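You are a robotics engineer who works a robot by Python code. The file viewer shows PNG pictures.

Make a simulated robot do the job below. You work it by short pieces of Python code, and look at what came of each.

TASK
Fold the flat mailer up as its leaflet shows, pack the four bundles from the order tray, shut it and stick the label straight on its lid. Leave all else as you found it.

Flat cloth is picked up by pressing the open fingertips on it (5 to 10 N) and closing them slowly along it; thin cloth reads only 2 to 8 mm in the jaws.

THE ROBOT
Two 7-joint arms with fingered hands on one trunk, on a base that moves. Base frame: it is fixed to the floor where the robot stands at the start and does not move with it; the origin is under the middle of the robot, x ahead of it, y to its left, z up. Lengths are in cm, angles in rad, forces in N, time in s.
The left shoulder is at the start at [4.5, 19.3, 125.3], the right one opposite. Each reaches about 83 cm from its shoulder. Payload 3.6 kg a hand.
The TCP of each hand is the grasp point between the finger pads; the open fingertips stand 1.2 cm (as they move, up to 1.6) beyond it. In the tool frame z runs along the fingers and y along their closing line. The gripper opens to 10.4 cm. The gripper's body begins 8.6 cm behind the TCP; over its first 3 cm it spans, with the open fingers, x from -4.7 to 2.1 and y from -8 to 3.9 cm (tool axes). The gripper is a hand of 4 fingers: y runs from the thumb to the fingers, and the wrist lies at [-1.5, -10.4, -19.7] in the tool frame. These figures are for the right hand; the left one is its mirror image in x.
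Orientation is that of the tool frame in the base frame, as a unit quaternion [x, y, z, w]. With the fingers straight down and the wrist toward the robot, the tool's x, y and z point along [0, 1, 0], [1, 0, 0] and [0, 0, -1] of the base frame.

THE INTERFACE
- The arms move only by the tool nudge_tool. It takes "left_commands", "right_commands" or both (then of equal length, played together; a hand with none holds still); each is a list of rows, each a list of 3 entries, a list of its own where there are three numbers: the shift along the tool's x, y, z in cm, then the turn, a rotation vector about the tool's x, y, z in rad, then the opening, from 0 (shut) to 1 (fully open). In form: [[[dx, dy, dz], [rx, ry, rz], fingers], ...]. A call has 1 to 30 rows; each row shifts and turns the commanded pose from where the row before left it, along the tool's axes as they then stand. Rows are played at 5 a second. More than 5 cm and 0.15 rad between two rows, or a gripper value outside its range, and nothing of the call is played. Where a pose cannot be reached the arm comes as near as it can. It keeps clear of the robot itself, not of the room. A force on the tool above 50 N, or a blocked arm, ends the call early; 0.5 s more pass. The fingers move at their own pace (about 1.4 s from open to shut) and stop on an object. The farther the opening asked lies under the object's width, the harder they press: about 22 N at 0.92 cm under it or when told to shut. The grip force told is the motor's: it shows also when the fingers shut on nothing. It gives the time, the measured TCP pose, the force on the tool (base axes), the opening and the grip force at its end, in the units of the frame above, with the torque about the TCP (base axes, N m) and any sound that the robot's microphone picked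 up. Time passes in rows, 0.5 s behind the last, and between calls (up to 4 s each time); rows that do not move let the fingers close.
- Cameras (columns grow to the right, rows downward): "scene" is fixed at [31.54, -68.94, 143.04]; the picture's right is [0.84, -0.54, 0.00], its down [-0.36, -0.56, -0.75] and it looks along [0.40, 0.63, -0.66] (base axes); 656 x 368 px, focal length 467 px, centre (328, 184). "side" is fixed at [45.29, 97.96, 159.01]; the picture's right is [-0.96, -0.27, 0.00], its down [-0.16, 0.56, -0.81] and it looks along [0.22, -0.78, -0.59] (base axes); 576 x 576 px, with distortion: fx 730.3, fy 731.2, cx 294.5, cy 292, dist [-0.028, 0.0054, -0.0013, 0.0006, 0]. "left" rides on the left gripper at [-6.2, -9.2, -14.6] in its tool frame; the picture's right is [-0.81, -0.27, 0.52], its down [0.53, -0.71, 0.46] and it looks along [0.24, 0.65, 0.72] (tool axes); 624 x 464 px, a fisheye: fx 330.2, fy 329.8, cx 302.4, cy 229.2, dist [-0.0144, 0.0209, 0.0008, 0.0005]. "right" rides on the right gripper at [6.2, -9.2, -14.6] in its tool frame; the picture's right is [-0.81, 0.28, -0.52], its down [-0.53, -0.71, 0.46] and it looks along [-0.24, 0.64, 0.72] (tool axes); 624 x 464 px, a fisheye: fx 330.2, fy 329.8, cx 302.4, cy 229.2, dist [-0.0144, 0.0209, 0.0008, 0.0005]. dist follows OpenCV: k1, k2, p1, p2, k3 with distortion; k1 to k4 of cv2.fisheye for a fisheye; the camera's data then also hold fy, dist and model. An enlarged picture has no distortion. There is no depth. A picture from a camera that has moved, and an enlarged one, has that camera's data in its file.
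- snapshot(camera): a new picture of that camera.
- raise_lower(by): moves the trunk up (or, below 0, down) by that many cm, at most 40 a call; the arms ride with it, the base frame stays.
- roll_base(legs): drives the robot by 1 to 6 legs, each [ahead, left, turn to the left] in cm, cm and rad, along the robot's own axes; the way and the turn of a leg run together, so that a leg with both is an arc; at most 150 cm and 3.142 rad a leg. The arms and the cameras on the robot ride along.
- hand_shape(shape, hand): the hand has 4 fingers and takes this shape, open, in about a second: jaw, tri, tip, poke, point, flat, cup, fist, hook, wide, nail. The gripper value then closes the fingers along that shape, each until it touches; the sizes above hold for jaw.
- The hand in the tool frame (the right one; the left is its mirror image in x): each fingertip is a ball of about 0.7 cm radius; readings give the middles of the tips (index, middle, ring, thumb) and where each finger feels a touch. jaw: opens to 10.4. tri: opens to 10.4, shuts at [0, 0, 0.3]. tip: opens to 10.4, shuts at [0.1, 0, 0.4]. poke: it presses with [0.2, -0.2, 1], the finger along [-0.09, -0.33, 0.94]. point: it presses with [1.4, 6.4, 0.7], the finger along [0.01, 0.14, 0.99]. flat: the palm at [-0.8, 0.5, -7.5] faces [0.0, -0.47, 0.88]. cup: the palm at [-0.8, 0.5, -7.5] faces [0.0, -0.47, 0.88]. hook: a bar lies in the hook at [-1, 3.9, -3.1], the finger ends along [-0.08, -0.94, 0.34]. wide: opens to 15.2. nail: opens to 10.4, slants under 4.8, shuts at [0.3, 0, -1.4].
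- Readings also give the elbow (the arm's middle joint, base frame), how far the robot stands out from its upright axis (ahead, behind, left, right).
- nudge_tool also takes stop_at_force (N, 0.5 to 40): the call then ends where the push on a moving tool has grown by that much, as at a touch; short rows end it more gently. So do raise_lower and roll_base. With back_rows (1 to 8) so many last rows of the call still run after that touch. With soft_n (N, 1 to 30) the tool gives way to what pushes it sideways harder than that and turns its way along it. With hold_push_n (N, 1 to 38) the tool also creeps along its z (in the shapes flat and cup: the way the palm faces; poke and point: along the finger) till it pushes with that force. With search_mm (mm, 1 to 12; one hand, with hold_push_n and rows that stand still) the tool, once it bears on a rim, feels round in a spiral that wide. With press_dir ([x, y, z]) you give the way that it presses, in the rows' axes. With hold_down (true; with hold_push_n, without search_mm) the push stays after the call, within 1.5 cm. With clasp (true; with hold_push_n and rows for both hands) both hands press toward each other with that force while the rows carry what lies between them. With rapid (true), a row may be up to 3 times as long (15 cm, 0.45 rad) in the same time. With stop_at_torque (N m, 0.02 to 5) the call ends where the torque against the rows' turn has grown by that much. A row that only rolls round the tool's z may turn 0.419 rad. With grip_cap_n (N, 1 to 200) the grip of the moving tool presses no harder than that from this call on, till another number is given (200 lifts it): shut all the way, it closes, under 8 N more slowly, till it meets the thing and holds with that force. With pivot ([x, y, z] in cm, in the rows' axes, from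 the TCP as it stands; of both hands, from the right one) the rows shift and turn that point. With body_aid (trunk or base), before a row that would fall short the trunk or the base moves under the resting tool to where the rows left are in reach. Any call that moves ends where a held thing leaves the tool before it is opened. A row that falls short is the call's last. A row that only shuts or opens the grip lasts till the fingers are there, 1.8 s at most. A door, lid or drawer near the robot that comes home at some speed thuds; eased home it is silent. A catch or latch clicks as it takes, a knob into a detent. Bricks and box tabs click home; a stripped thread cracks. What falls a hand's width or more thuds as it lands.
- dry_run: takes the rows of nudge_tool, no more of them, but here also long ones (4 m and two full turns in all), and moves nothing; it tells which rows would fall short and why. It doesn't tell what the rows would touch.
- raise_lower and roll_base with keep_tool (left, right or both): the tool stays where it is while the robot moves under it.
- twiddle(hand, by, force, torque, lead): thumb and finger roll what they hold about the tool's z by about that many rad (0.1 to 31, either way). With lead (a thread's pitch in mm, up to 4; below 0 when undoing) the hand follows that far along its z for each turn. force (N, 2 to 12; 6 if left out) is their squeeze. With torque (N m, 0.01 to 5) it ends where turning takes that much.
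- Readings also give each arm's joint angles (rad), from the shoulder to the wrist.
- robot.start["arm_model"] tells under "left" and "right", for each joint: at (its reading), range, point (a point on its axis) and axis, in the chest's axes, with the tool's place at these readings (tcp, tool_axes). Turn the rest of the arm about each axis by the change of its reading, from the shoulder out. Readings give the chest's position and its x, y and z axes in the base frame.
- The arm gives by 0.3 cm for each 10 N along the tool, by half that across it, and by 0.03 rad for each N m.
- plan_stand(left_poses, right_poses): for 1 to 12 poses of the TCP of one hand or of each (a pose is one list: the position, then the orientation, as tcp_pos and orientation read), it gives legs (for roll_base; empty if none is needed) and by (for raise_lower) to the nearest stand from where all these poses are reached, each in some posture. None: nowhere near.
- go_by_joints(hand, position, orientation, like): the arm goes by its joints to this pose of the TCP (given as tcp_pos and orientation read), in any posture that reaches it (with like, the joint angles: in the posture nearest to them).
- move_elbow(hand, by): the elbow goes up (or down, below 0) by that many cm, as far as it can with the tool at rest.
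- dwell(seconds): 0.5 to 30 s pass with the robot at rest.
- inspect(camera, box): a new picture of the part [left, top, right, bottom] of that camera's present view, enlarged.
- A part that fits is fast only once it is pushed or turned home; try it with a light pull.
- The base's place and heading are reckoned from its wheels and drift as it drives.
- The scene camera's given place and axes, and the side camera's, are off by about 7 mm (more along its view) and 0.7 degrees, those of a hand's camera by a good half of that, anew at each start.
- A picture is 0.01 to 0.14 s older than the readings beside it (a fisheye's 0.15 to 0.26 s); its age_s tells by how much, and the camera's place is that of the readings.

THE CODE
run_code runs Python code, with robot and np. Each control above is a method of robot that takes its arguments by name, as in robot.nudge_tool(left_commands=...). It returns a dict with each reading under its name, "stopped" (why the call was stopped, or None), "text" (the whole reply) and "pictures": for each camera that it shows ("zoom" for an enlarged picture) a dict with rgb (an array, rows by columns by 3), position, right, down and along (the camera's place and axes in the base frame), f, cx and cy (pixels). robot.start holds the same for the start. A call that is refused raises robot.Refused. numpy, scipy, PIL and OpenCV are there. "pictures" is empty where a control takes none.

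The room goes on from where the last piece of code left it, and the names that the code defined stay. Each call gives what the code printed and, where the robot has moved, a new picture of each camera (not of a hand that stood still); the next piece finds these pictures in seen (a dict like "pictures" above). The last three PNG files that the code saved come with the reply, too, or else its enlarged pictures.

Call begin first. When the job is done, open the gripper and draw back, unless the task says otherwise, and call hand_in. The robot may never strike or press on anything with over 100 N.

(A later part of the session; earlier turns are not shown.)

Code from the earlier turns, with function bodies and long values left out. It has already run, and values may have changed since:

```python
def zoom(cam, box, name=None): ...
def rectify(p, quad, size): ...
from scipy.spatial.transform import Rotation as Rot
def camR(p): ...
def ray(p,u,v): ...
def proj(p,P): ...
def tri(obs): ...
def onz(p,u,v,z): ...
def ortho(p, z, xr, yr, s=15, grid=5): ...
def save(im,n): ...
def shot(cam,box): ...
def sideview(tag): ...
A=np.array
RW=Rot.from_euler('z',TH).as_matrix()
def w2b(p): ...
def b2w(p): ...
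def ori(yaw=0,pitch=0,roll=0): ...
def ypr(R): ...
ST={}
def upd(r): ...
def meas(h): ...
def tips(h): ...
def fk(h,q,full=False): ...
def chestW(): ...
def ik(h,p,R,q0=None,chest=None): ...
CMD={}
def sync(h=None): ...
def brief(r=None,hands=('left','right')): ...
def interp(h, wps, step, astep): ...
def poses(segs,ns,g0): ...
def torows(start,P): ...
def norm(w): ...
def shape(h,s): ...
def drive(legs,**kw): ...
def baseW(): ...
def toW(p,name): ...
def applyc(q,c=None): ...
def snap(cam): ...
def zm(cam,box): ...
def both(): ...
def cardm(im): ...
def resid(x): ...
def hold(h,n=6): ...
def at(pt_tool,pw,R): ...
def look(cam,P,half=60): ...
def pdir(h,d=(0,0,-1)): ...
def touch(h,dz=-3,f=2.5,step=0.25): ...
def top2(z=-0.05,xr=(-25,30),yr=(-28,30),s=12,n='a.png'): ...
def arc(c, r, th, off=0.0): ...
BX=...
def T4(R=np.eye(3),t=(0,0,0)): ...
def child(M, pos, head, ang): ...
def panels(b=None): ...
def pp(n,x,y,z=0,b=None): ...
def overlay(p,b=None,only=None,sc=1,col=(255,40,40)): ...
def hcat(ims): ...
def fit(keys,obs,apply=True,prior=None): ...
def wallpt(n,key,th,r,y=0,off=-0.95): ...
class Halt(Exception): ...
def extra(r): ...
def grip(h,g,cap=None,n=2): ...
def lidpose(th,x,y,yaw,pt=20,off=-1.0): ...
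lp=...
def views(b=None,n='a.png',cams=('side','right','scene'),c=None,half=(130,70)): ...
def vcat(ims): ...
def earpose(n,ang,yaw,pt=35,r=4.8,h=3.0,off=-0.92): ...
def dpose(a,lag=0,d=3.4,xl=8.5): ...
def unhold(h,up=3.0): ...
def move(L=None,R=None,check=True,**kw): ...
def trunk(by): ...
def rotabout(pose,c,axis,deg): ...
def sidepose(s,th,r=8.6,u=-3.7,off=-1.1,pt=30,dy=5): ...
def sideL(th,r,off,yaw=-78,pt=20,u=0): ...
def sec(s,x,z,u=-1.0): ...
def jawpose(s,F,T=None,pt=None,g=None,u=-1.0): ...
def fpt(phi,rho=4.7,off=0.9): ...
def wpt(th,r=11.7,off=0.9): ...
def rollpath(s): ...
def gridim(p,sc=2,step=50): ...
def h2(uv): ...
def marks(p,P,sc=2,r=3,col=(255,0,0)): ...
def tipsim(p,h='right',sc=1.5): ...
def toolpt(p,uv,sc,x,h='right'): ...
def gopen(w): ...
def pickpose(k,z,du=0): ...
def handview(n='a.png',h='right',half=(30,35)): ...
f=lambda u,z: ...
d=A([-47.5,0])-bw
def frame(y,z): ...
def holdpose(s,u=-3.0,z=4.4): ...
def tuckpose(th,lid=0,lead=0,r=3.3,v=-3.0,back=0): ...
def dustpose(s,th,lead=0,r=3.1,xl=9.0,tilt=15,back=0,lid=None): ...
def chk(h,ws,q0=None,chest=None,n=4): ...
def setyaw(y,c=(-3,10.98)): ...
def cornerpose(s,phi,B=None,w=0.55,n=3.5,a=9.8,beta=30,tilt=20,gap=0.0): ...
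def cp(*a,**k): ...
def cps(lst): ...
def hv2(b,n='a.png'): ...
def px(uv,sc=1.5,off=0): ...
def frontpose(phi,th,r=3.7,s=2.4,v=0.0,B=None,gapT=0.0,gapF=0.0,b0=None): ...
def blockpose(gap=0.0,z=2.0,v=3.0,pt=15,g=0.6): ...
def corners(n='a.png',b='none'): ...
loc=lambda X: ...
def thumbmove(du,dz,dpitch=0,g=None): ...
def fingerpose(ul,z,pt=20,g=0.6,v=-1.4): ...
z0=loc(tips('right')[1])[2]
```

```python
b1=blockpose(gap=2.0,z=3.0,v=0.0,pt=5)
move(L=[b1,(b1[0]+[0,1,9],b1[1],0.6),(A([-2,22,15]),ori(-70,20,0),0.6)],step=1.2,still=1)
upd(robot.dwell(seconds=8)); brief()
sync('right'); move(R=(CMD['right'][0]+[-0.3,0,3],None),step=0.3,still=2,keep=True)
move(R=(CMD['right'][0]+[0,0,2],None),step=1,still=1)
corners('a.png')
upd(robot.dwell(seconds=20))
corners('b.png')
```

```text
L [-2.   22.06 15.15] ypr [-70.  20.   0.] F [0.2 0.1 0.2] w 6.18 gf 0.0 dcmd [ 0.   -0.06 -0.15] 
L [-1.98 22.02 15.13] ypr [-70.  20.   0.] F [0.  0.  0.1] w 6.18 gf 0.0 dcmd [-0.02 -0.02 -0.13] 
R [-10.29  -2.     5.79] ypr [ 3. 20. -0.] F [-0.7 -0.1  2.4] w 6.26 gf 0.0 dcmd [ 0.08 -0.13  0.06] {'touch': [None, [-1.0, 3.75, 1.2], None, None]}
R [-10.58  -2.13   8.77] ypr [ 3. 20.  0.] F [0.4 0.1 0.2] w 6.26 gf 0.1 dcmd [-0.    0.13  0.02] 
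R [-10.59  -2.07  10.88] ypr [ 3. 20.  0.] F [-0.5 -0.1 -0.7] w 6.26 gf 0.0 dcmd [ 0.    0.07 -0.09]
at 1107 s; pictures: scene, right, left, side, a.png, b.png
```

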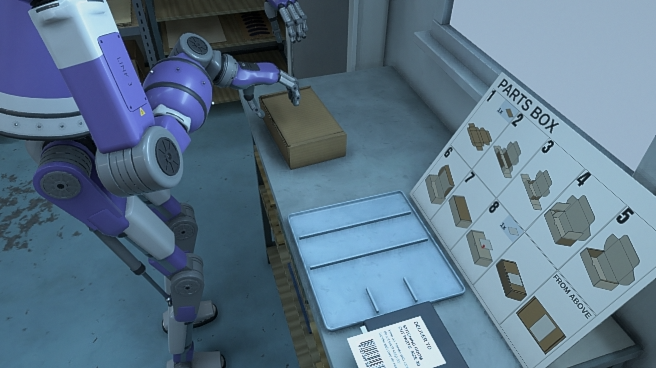

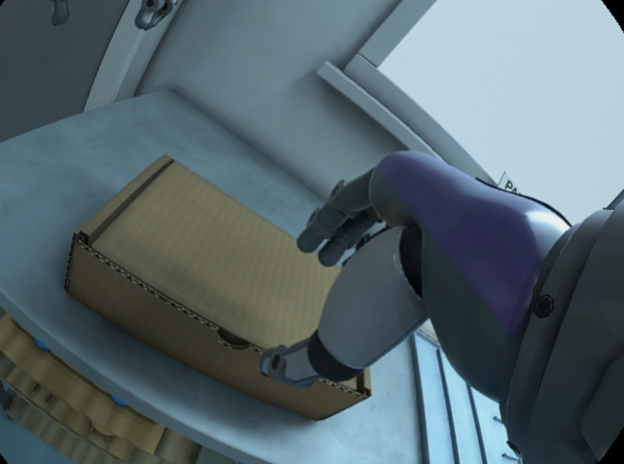

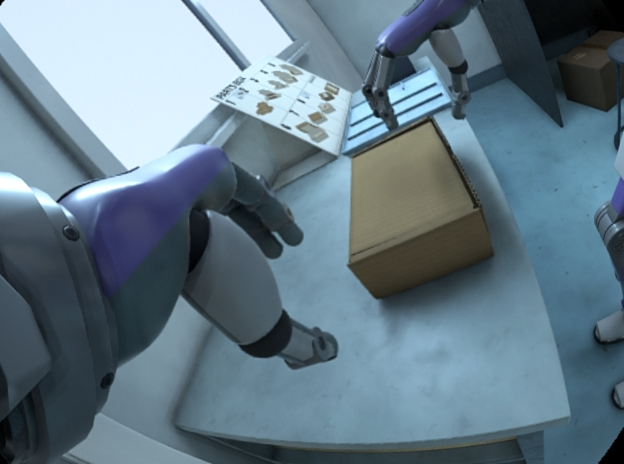

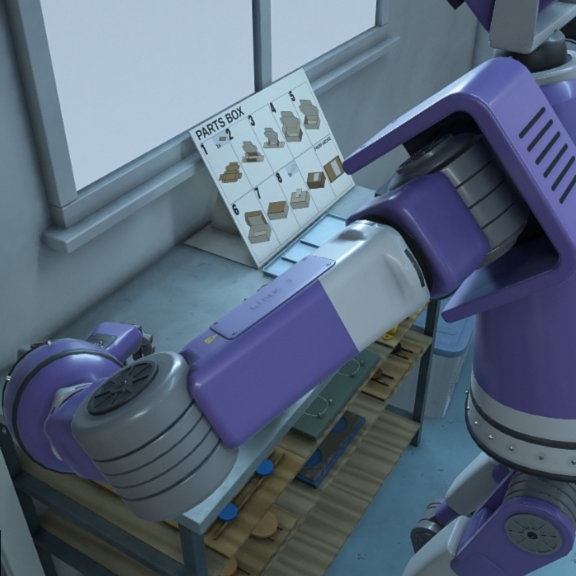

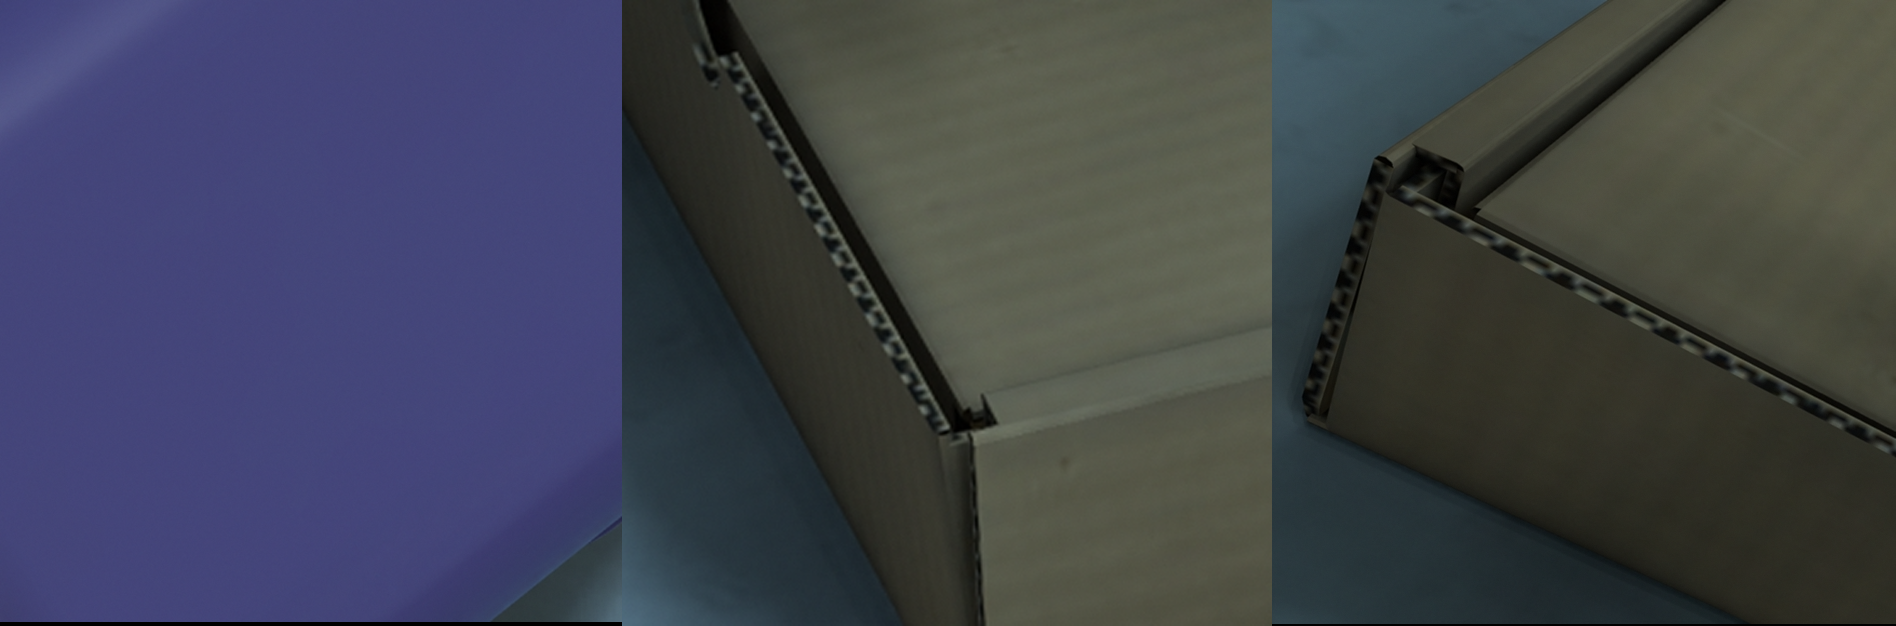

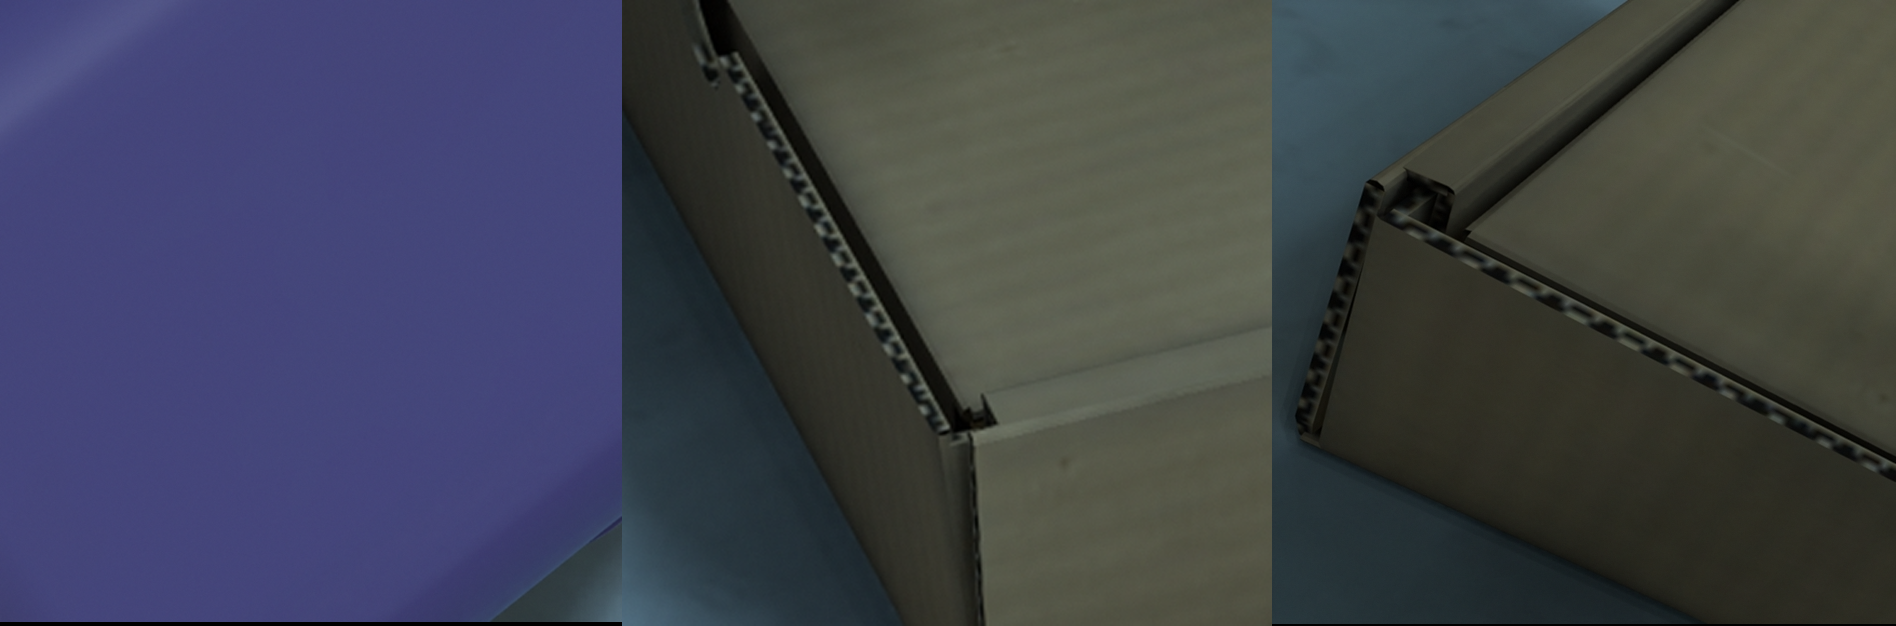

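```python
BX.update(lid=92,B=90,tuck=89,dL=89,dR=89,F=86)
move(R=(A([-9,-12,14]),ori(0,30,0),0.4),L=(A([-2,24,17]),ori(-50,30,0),0.4),step=2,still=1)
bw=baseW(); 
drive([[-20,0,float(-bw[1])],[0,-16,0]])
trunk(-12); print(baseW(),chestW()[0]); brief()
def labpose(u,v,z,pt=90,yaw=0):
    Rr=ori(yaw,pt,0); return at((0,0,0.35),[u,v,z],Rr),Rr
lp=[(A([-26,-45,12]),ori(0,65,0)),labpose(-22,-62.3,7.25),labpose(-12.8,-62.3,7.25),labpose(-22,-62.3,12),labpose(-22,-30,14),labpose(-9,-2.5,12,78,3),labpose(-9,-2.5,8.4,78,3)]
chk('right',[meas('right')]+lp)
move(R=lp,dry=True)
```

```text
L [-2.09 23.88 17.03] ypr [-50.  30.   0.] F [0.  0.3 0.5] w 4.17 gf 0.0 dcmd [ 0.09  0.12 -0.03] 
R [ -9.03 -12.01  14.18] ypr [-0. 30.  0.] F [-1.1  0.4 -0.2] w 4.23 gf 0.1 dcmd [ 0.03  0.01 -0.18] 
[14.95, 14.07, -0.27] None
  >> right hand out of reach, approached as far as the arm can: row 1
Traceback (most recent call last):
  File "code162", line 5, in <module>
    trunk(-12); print(baseW(),chestW()[0]); brief()
    ~~~~~^^^^^
  File "code53", line 11, in trunk
    r=upd(robot.raise_lower(by=by,keep_tool='both')); extra(r); sync(); print('chest',chestW()[0],r['stopped'])
                                                      ~~~~~^^^
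  File "code32", line 7, in extra
    sync(); raise Halt('fell short')
            ^^^^^^^^^^^^^^^^^^^^^^^^
Halt: fell short
at 1113 s; pictures: scene, right, left, side
```

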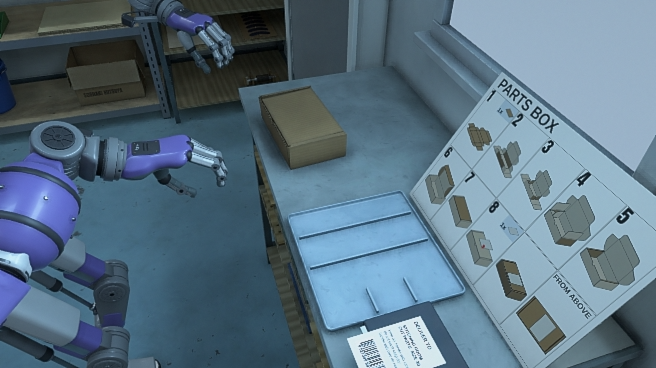

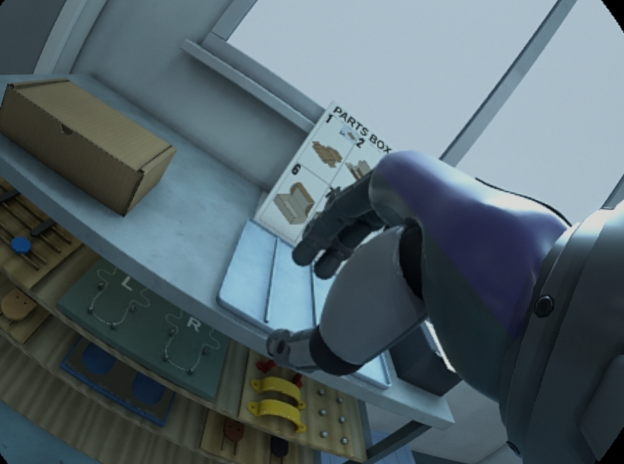

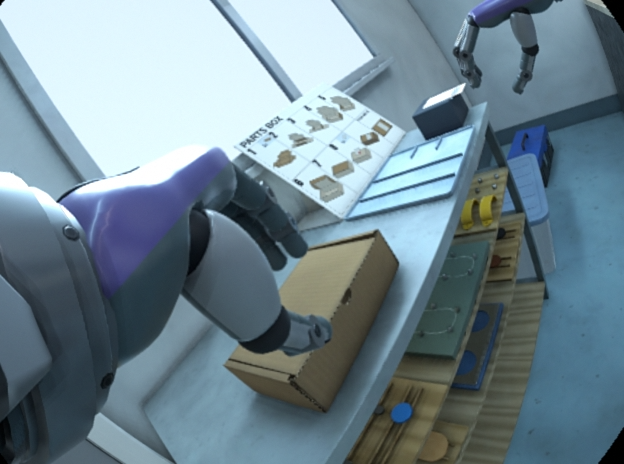

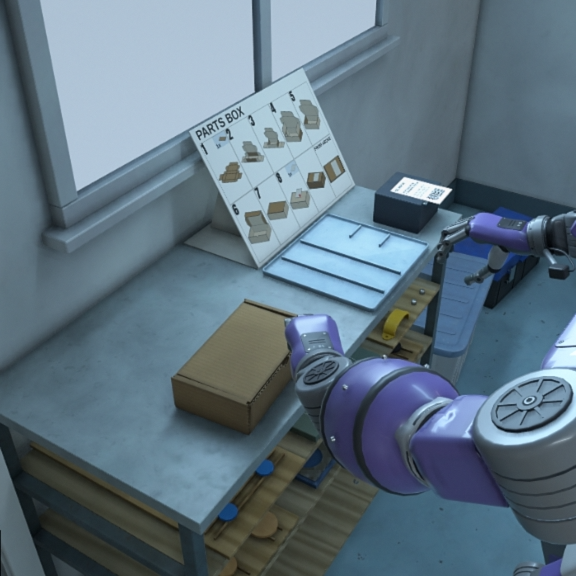

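```python
print(baseW(),chestW()[0]); brief(); print(np.round(ST['left_joint angles'],2),np.round(ST['right_joint angles'],2))
def labpose(u,v,z,pt=90,yaw=0):
    Rr=ori(yaw,pt,0); return at((0,0,0.35),[u,v,z],Rr),Rr
lp=[(A([-24,-45,11]),ori(0,60,0)),labpose(-21,-62.3,7.25),labpose(-12.8,-62.3,7.25),labpose(-21,-62.3,12),labpose(-18,-30,13),labpose(-9,-2.5,12,78,3),labpose(-9,-2.5,8.4,78,3)]
chk('right',[meas('right')]+lp)
move(R=lp,dry=True)
```

```text
(array([-64.65, -15.54]), -0.003500000000000003) [-61.2  -15.67  48.01]
L [-22.42   8.68  17.01] ypr [-50.  30.  -0.] F [ 0.7 -0.1  0. ] w 4.17 gf 0.0 dcmd [0. 0. 0.] 
R [-29.24 -27.54  14.1 ] ypr [ 0. 30.  0.] F [-0.5 -0.2 -0.8] w 4.23 gf 0.0 dcmd [0. 0. 0.] 
[ 0.74  1.5  -0.96  1.98 -0.04  0.31  1.15] [ 0.37  0.82 -1.04  2.49 -0.72 -1.34  1.29]
[-29.2 -27.5  14.1] [ 0. 30.  0.] q [ 0.37  0.83 -1.04  2.49 -0.73 -1.33  1.3 ] e0.00 elb [-58. -56.  24.] wr [-48. -29.  26.]
[-24 -45  11] [ 0. 60.  0.] q [ 0.28  1.15 -1.    1.91 -1.54 -1.19  2.4 ] e0.00 elb [-60. -62.  32.] wr [-46. -46.  12.]
code163:5: UserWarning: Gimbal lock detected. Setting third angle to zero since it is not possible to uniquely determine all angles.
  chk('right',[meas('right')]+lp)
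[-21.4 -62.3   7.2] [ 0. 90.  0.] q [ 0.7   0.94 -1.52  1.01 -1.57 -1.79  2.98] e5.51 elb [-53. -58.  28.] wr [-43. -59.   1.]
[-13.2 -62.3   7.2] [ 0. 90.  0.] q [ 0.82  0.86 -1.47  0.91 -1.57 -1.61  2.98] e7.00 elb [-50. -57.  27.] wr [-35. -58.   2.]
[-21.4 -62.3  12. ] [ 0. 90.  0.] q [ 0.75  1.05 -1.55  1.14 -1.57 -1.8   2.98] e3.59 elb [-53. -61.  30.] wr [-42. -61.   4.]
[-18.4 -30.   13. ] [ 0. 90.  0.] q [ 0.83  0.6  -1.58  1.4  -1.71 -1.71  2.33] e0.00 elb [-48. -50.  23.] wr [-38. -31.   3.]
[-9.3 -2.5 12.1] [ 3. 78.  0.] q [ 0.96 -0.21 -1.52  0.68 -1.53 -1.4   2.27] e0.00 elb [-43. -26.  22.] wr [-31.  -5.   6.]
[-9.3 -2.5  8.5] [ 3. 78.  0.] q [ 0.94 -0.38 -1.57  0.27 -1.53 -1.42  2.51] e0.69 elb [-44. -21.  24.] wr [-31.  -6.   3.]
right hand would fall short: row 8, 9, 10 (row 8: the arm is stretched; short by 0.6 cm and 0.017 rad; another posture of the arm reaches the last pose; with body_aid the robot looks for a place from which the rows are in reach)
right fingertips at the last pose, as now bent (base frame): [[72.9, 12.4, 89.2], [72.5, 10.8, 89.2], [71.8, 9.2, 89.3], [71.5, 12.1, 83.6]]
at 1113 s; pictures: scene, side
```

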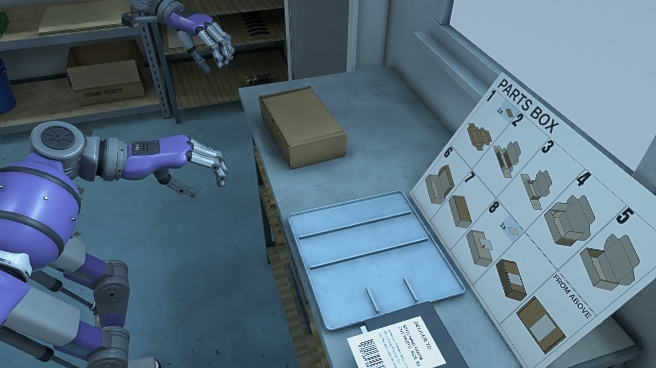

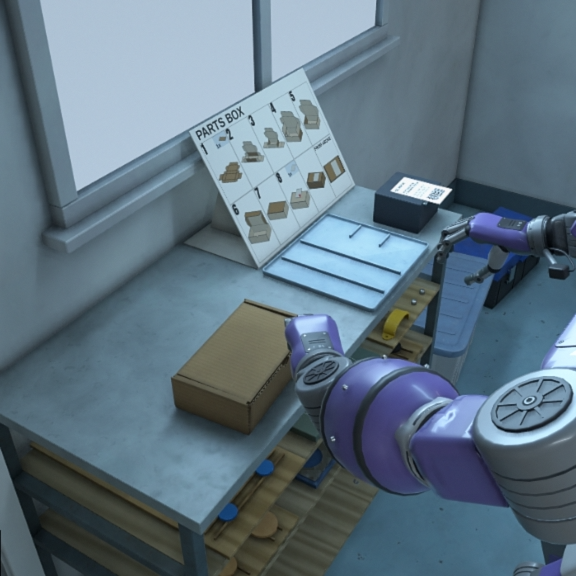

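```python
move(R=(A([-23,-46,7]),ori(0,55,0),0.4),L=(A([-20,14,12]),ori(-25,50,0),0.4),step=2,still=1)
try: trunk(-14)
except Halt as e: print(e)
print(baseW(),chestW()[0]); brief(); print(np.round(ST['left_joint angles'],2),np.round(ST['right_joint angles'],2),b2w(ST['right_elbow']))
import warnings; warnings.filterwarnings('ignore')
lp=[labpose(-21,-62.3,7.25),labpose(-12.8,-62.3,7.25),labpose(-21,-62.3,12),labpose(-18,-30,13),labpose(-9,-2.5,12,78,3),labpose(-9,-2.5,8.4,78,3)]
chk('right',[meas('right')]+lp)
move(R=lp,dry=True)
```

```text
L [-19.82  13.88  11.96] ypr [-25.  50.  -0.] F [ 0.4 -0.3  0.5] w 4.17 gf 0.1 dcmd [-0.18  0.12  0.04] 
R [-22.85 -45.88   7.05] ypr [ 0. 55. -0.] F [-0.5 -0.4 -0.5] w 4.23 gf 0.0 dcmd [-0.15 -0.12 -0.05] 
chest [-58.07 -15.74  34.25] None
(array([-64.65, -15.54]), -0.003500000000000003) [-58.07 -15.74  34.25]
L [-19.83  13.9   11.99] ypr [-25.  50.  -0.] F [0.4 0.1 0.4] w 4.17 gf 0.1 dcmd [0. 0. 0.] 
R [-22.94 -45.75   7.05] ypr [-0. 55. -0.] F [0.6 0.7 0. ] w 4.23 gf 0.1 dcmd [0. 0. 0.] 
[ 0.22  1.96 -0.66  2.23  1.63  1.02 -0.24] [ 0.27  1.53 -0.79  2.35 -1.26 -1.25  2.27] [-55.54 -66.19  29.14]
[-22.9 -45.7   7. ] [-0. 55. -0.] q [ 0.27  1.51 -0.79  2.35 -1.27 -1.25  2.26] e0.00 elb [-56. -66.  29.] wr [-45. -47.  10.]
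[-21.4 -62.3   7.2] [ 0. 90.  0.] q [ 1.04  1.32 -1.65  1.47 -1.59 -1.82  2.98] e0.53 elb [-52. -65.  24.] wr [-41. -63.  -3.]
[-13.2 -62.3   7.2] [ 0. 90.  0.] q [ 1.14  1.21 -1.55  1.34 -1.57 -1.62  2.98] e1.52 elb [-49. -63.  22.] wr [-33. -62.  -3.]
[-21.4 -62.3  12. ] [ 0. 90.  0.] q [ 1.17  1.46 -1.72  1.63 -1.59 -1.77  2.97] e0.00 elb [-53. -66.  28.] wr [-41. -64.   2.]
[-18.4 -30.   13. ] [ 0. 90.  0.] q [ 1.21  0.87 -1.68  2.06 -1.64 -1.67  1.95] e0.00 elb [-44. -57.  15.] wr [-38. -32.   3.]
[-9.3 -2.5 12.1] [ 3. 78.  0.] q [ 1.31  0.04 -1.54  1.5  -1.28 -1.46  1.69] e0.00 elb [-35. -33.  10.] wr [-31.  -5.   6.]
[-9.3 -2.5  8.5] [ 3. 78.  0.] q [ 1.27  0.02 -1.58  1.38 -1.32 -1.47  1.8 ] e0.00 elb [-36. -33.   9.] wr [-31.  -5.   2.]
right hand would fall short: row 11 (row 11: the arm would meet the robot's body; short by 2.4 cm and 0.0 rad; another posture of the arm reaches the last pose; with body_aid the robot looks for a place from which the rows are in reach)
right fingertips at the last pose, as now bent (base frame): [[72.6, 12.4, 87.6], [72.2, 10.8, 87.6], [71.5, 9.2, 87.6], [71.2, 12.1, 82.0]]
at 1119 s; pictures: scene, right, left, side
```

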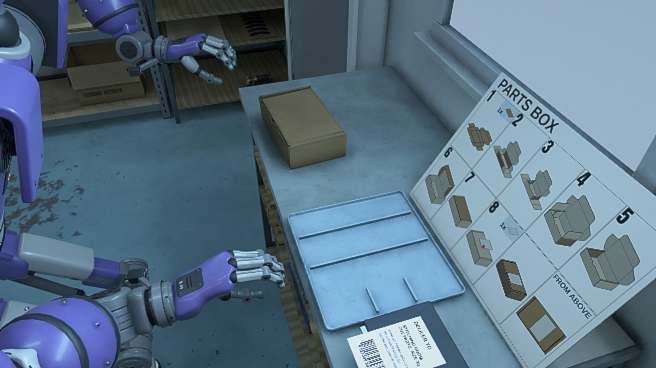

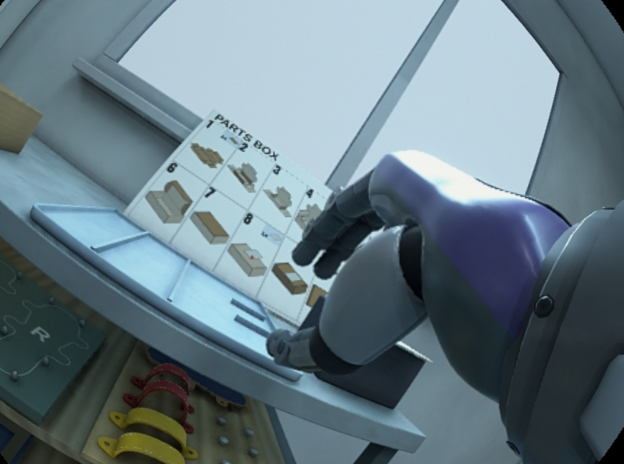

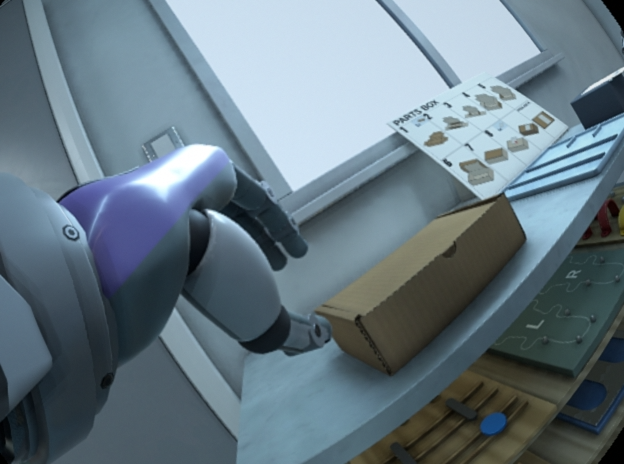

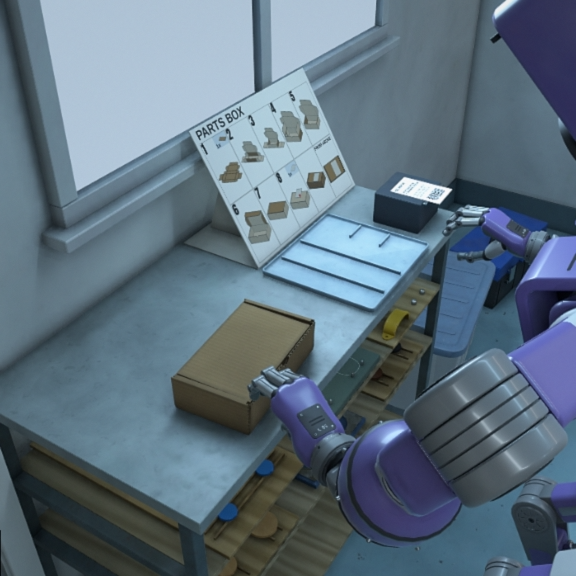

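```python
drive([[-13,0,0]]); print(baseW(),chestW()[0])
def gbj(h,p,Rm,like):
    r=upd(robot.go_by_joints(hand=h,position=[float(x) for x in w2b(p)],orientation=[float(x) for x in Rot.from_matrix(RW@Rm).as_quat()],like=[float(x) for x in like])); extra(r); sync(); print(np.round(ST[h+'_joint angles'],2),b2w(ST[h+'_elbow'])); brief(hands=[h])
bw=baseW()[0]
pT,RT=A([bw[0]+43,bw[1]-24,9.0]),ori(0,85,0)
q,e,pts=ik('right',pT,RT,[0.0,0.3,0,1.7,0.3,0.5,0.0]); print(q.round(2),e,pts[3],pts[5])
cp_,cR_=chestW()
for base in([-68,-38],[-70,-38],[-66,-38]):
    sh=A([base[0]-bw[0],base[1]-bw[1],0]); print(base)
    chk('right',lp[:3],q0=q,chest=(cp_+sh,cR_))
```

```text
[2.33, 17.27, -0.274] None
(array([-77.67, -15.74]), -0.007500000000000007) [-71.04 -15.65  34.14]
[ 0.    0.22  0.06  2.05  0.28  0.66 -0.07] 0.0003214017510171786 [-83.61 -41.83   5.95] [-55.22 -41.24   0.31]
[-68, -38]
[-21.4 -62.3   7.2] [ 0. 90.  0.] q [ 0.17  0.22  0.02  1.83  0.25  0.8  -0.05] e0.00 elb [-69. -64.   4.] wr [-41. -64.  -3.]
[-13.2 -62.3   7.2] [ 0. 90.  0.] q [ 0.43  0.22 -0.02  1.62  0.25  0.75 -0.04] e0.00 elb [-61. -64.   2.] wr [-33. -64.  -3.]
[-21.4 -62.3  12. ] [ 0. 90.  0.] q [ 0.14  0.22  0.06  2.01  0.27  0.64 -0.06] e0.00 elb [-70. -64.   4.] wr [-41. -64.   2.]
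[-70, -38]
[-21.4 -62.3   7.2] [ 0. 90.  0.] q [ 0.23  0.22  0.01  1.78  0.25  0.78 -0.05] e0.00 elb [-69. -64.   3.] wr [-41. -64.  -3.]
[-13.2 -62.3   7.2] [ 0. 90.  0.] q [ 0.5   0.22 -0.03  1.56  0.24  0.74 -0.04] e0.00 elb [-61. -64.   2.] wr [-33. -64.  -3.]
[-21.4 -62.3  12. ] [ 0. 90.  0.] q [ 0.21  0.22  0.05  1.96  0.27  0.62 -0.06] e0.00 elb [-70. -64.   4.] wr [-41. -64.   2.]
[-66, -38]
[-21.4 -62.3   7.2] [ 0. 90.  0.] q [ 0.11  0.22  0.03  1.86  0.25  0.82 -0.05] e0.00 elb [-69. -64.   5.] wr [-41. -64.  -3.]
[-13.2 -62.3   7.2] [ 0. 90.  0.] q [ 0.37  0.22 -0.01  1.68  0.25  0.75 -0.04] e0.00 elb [-61. -64.   3.] wr [-33. -64.  -3.]
[-21.4 -62.3  12. ] [ 0. 90.  0.] q [ 0.08  0.22  0.07  2.05  0.27  0.67 -0.06] e0.00 elb [-70. -64.   5.] wr [-41. -64.   2.]
at 1120 s; pictures: scene, right, left, side
```

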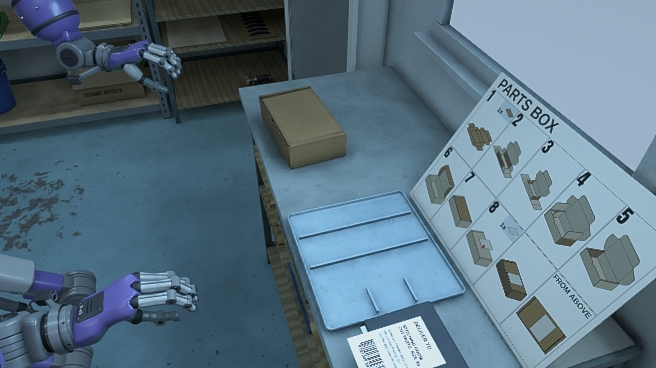

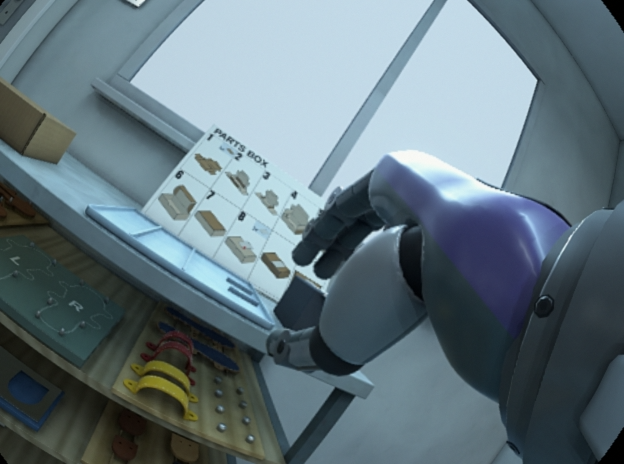

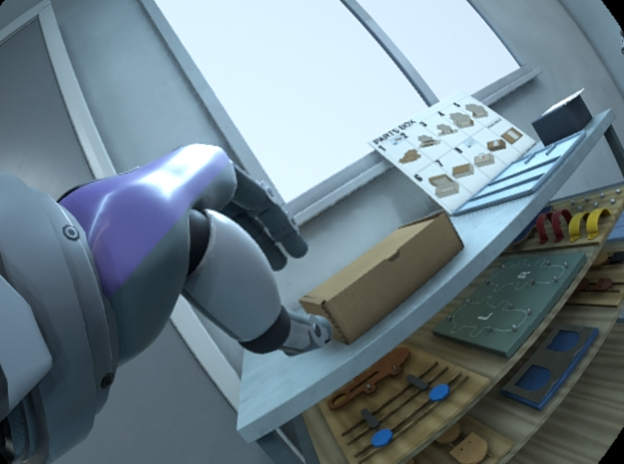

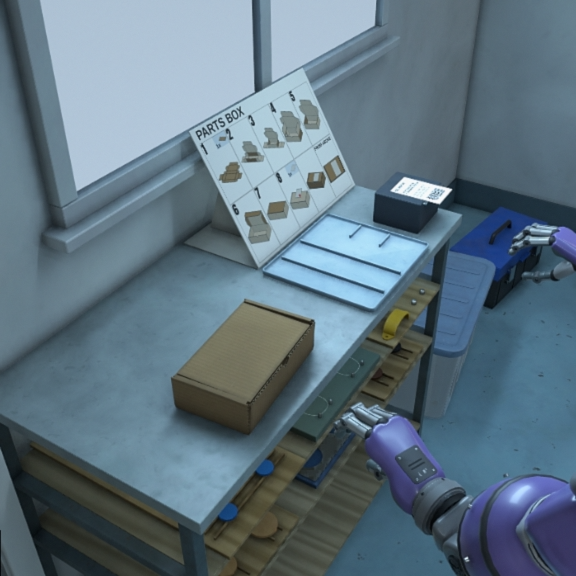

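```python
gbj('right',pT,RT,q)
bw=baseW(); d=A([-68,-38])-bw[0]
drive([[0,float(d[1]),float(-bw[1])],[float(d[0]),0,0]]); print(baseW(),chestW()[0]); brief()
print(np.round(ST['right_joint angles'],2))
```

```text
Traceback (most recent call last):
  File "code166", line 1, in <module>
    gbj('right',pT,RT,q)
    ~~~^^^^^^^^^^^^^^^^^
  File "code165", line 3, in gbj
    r=upd(robot.go_by_joints(hand=h,position=[float(x) for x in w2b(p)],orientation=[float(x) for x in Rot.from_matrix(RW@Rm).as_quat()],like=[float(x) for x in like])); extra(r); sync(); print(np.round(ST[h+'_joint angles'],2),b2w(ST[h+'_elbow'])); brief(hands=[h])
          ~~~~~~~~~~~~~~~~~~^^^^^^^^^^^^^^^^^^^^^^^^^^^^^^^^^^^^^^^^^^^^^^^^^^^^^^^^^^^^^^^^^^^^^^^^^^^^^^^^^^^^^^^^^^^^^^^^^^^^^^^^^^^^^^^^^^^^^^^^^^^^^^^^^^^^^^^^^^^
Refused: it found no way there; nothing moved
at 1120 s; pictures: scene, side
```

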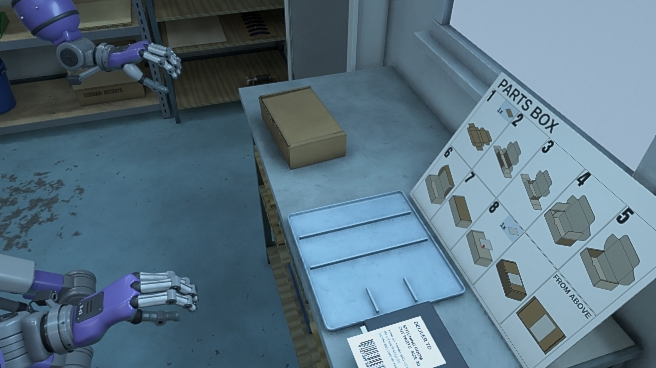

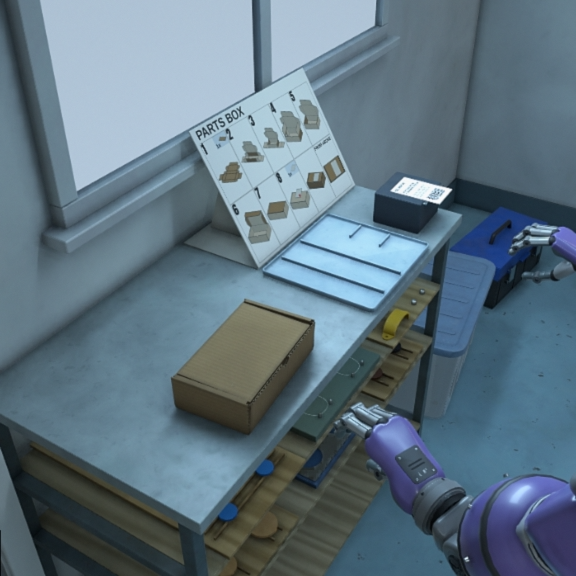

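```python
sync()
brief()
print(BX)
print(ST.keys())
```

```text
L [-32.77  13.89  12.05] ypr [-25.  50.  -0.] F [-0.   0.4 -0.4] w 4.17 gf 0.0 dcmd [0. 0. 0.] 
R [-35.93 -45.72   7.08] ypr [-0. 55. -0.] F [0.1 0.2 0.1] w 4.23 gf 0.2 dcmd [0. 0. 0.] 
{'u': -4.642128118493795, 'v': -0.33134504765684525, 'yaw': 3.40655055389108, 'z': -0.18, 'F': 86, 'B': 90, 'lid': 92, 'tuck': 89, 'dL': 89, 'dR': 89, 'eFL': 88, 'eFR': 85, 'eBL': 88, 'eBR': 89, 'sL': 90, 'sR': 90, 'rL1': 90, 'rL2': 90, 'rR1': 90, 'rR2': 90}
dict_keys(['stopped', 'text', 'time_s', 'left_tcp_pos', 'left_orientation', 'left_contact_force', 'left_torque', 'left_gripper_width', 'left_grasp_force', 'left_shape', 'left_fingertips', 'left_joint angles', 'left_elbow', 'right_tcp_pos', 'right_orientation', 'right_contact_force', 'right_torque', 'right_gripper_width', 'right_grasp_force', 'right_shape', 'right_fingertips', 'right_joint angles', 'right_elbow', 'trunk travel left (down, up)', 'robot x, y, heading', 'stands out', 'chest position', 'chest axes', 'stopped in row 15 (left hand)', 'stopped in row 15 (right hand)', 'stopped in row 4 (right hand)', 'stopped in row 11 (left hand)', 'stopped in row 14 (left hand)', 'stopped in row 16 (left hand)', 'cut short', 'stopped in row 8 (right hand)', 'stopped in row 3 (right hand)', 'stopped in row 8 (left hand)', 'stopped in row 7 (right hand)', 'heard', 'stopped in row 17 (right hand)', 'stopped in row 6 (left hand)', 'stopped in row 10 (right hand)'])
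at 1120 s; pictures: none, as the robot has not moved
```

```python
for c in ['scene','side','right','left']:
    r=robot.snapshot(camera=c)
    from PIL import Image
    globals()['P_'+c]=r['pictures'][c]
im=[P_scene['rgb'],P_side['rgb']]
Image.fromarray(P_scene['rgb']).resize((1312,736)).save('a.png')
Image.fromarray(P_side['rgb']).resize((1152,1152)).save('b.png')
Image.fromarray(np.hstack([P_left['rgb'],P_right['rgb']])).save('c.png')
print(ST['text'])
print(robot.start['arm_model']['right'])
```

```text
time_s: 1120.5
left_tcp_pos: [53.45, 34.03, 88.35]
left_orientation: [0.822, 0.382, 0.176, 0.384]
left_contact_force: [0.1, 0.4, -0.4]
left_torque: [0.0, -0.05, -0.01]
left_gripper_width: 4.17
left_grasp_force: 0.0
left_shape: jaw
left_fingertips: [[-0.63, 2.8, 0.35], [1.11, 2.78, 0.41], [2.67, 2.87, -0.02], [0.01, -2.86, 0.32]]
left_joint angles: [0.223, 1.96, -0.656, 2.232, 1.627, 1.018, -0.236]
left_elbow: [29.45, 60.67, 118.12]
right_tcp_pos: [34.7, -22.64, 83.38]
right_orientation: [0.706, 0.537, 0.278, 0.369]
right_contact_force: [0.2, 0.2, 0.1]
right_torque: [-0.01, 0.04, 0.01]
right_gripper_width: 4.23
right_grasp_force: 0.2
right_shape: jaw
right_fingertips: [[0.6, 2.86, 0.41], [-1.09, 2.81, 0.34], [-2.82, 2.74, 0.08], [0.0, -2.94, 0.32]]
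right_joint angles: [0.272, 1.525, -0.794, 2.351, -1.262, -1.251, 2.269]
right_elbow: [-2.33, -33.39, 105.72]
trunk travel left (down, up): [-32.5, 21.1]
robot x, y, heading: [2.33, 17.27, -0.274]
stands out: [48.5, 28.0, 56.0, 57.0]
chest position: [8.75, 15.61, 110.44]
chest axes: [[0.8081, -0.2261, -0.544], [0.2693, 0.9631, -0.0002], [0.5239, -0.1463, 0.8391]]
{'at': [0.30718, 0.2803, -0.35186, 2.25165, -0.01204, -1.53065, 0.44663], 'range': [[-1.15192, 2.96706], [-0.40143, 2.56563], [-2.56563, 2.56563], [0.03491, 2.51327], [-2.86234, 2.86234], [-2.00713, 2.00713], [-3.00197, 3.00197]], 'point': [[2.0, -12.46, 0.0], [2.0, -19.26, 0.0], [4.72, -21.85, -8.57], [13.76, -26.93, -28.02], [21.04, -22.97, -23.04], [31.51, -14.52, -8.81], [36.08, -14.52, -11.87]], 'axis': [[0.0, -1.0, 0.0], [-0.9532, 0.0, -0.3024], [0.2906, -0.2766, -0.916], [0.2499, -0.9021, 0.3517], [0.5347, 0.4314, 0.7266], [0.2402, -0.902, 0.3588], [0.831, 0.0, -0.5563]], 'slides': [False, False, False, False, False, False, False], 'tcp': [47.86, -13.02, -24.0], 'tool_axes': [[0.0001, 1.0, 0.0001], [0.9444, -0.0001, 0.3288], [0.3288, 0.0001, -0.9444]]}
at 1120 s; pictures: a.png, b.png, c.png
```

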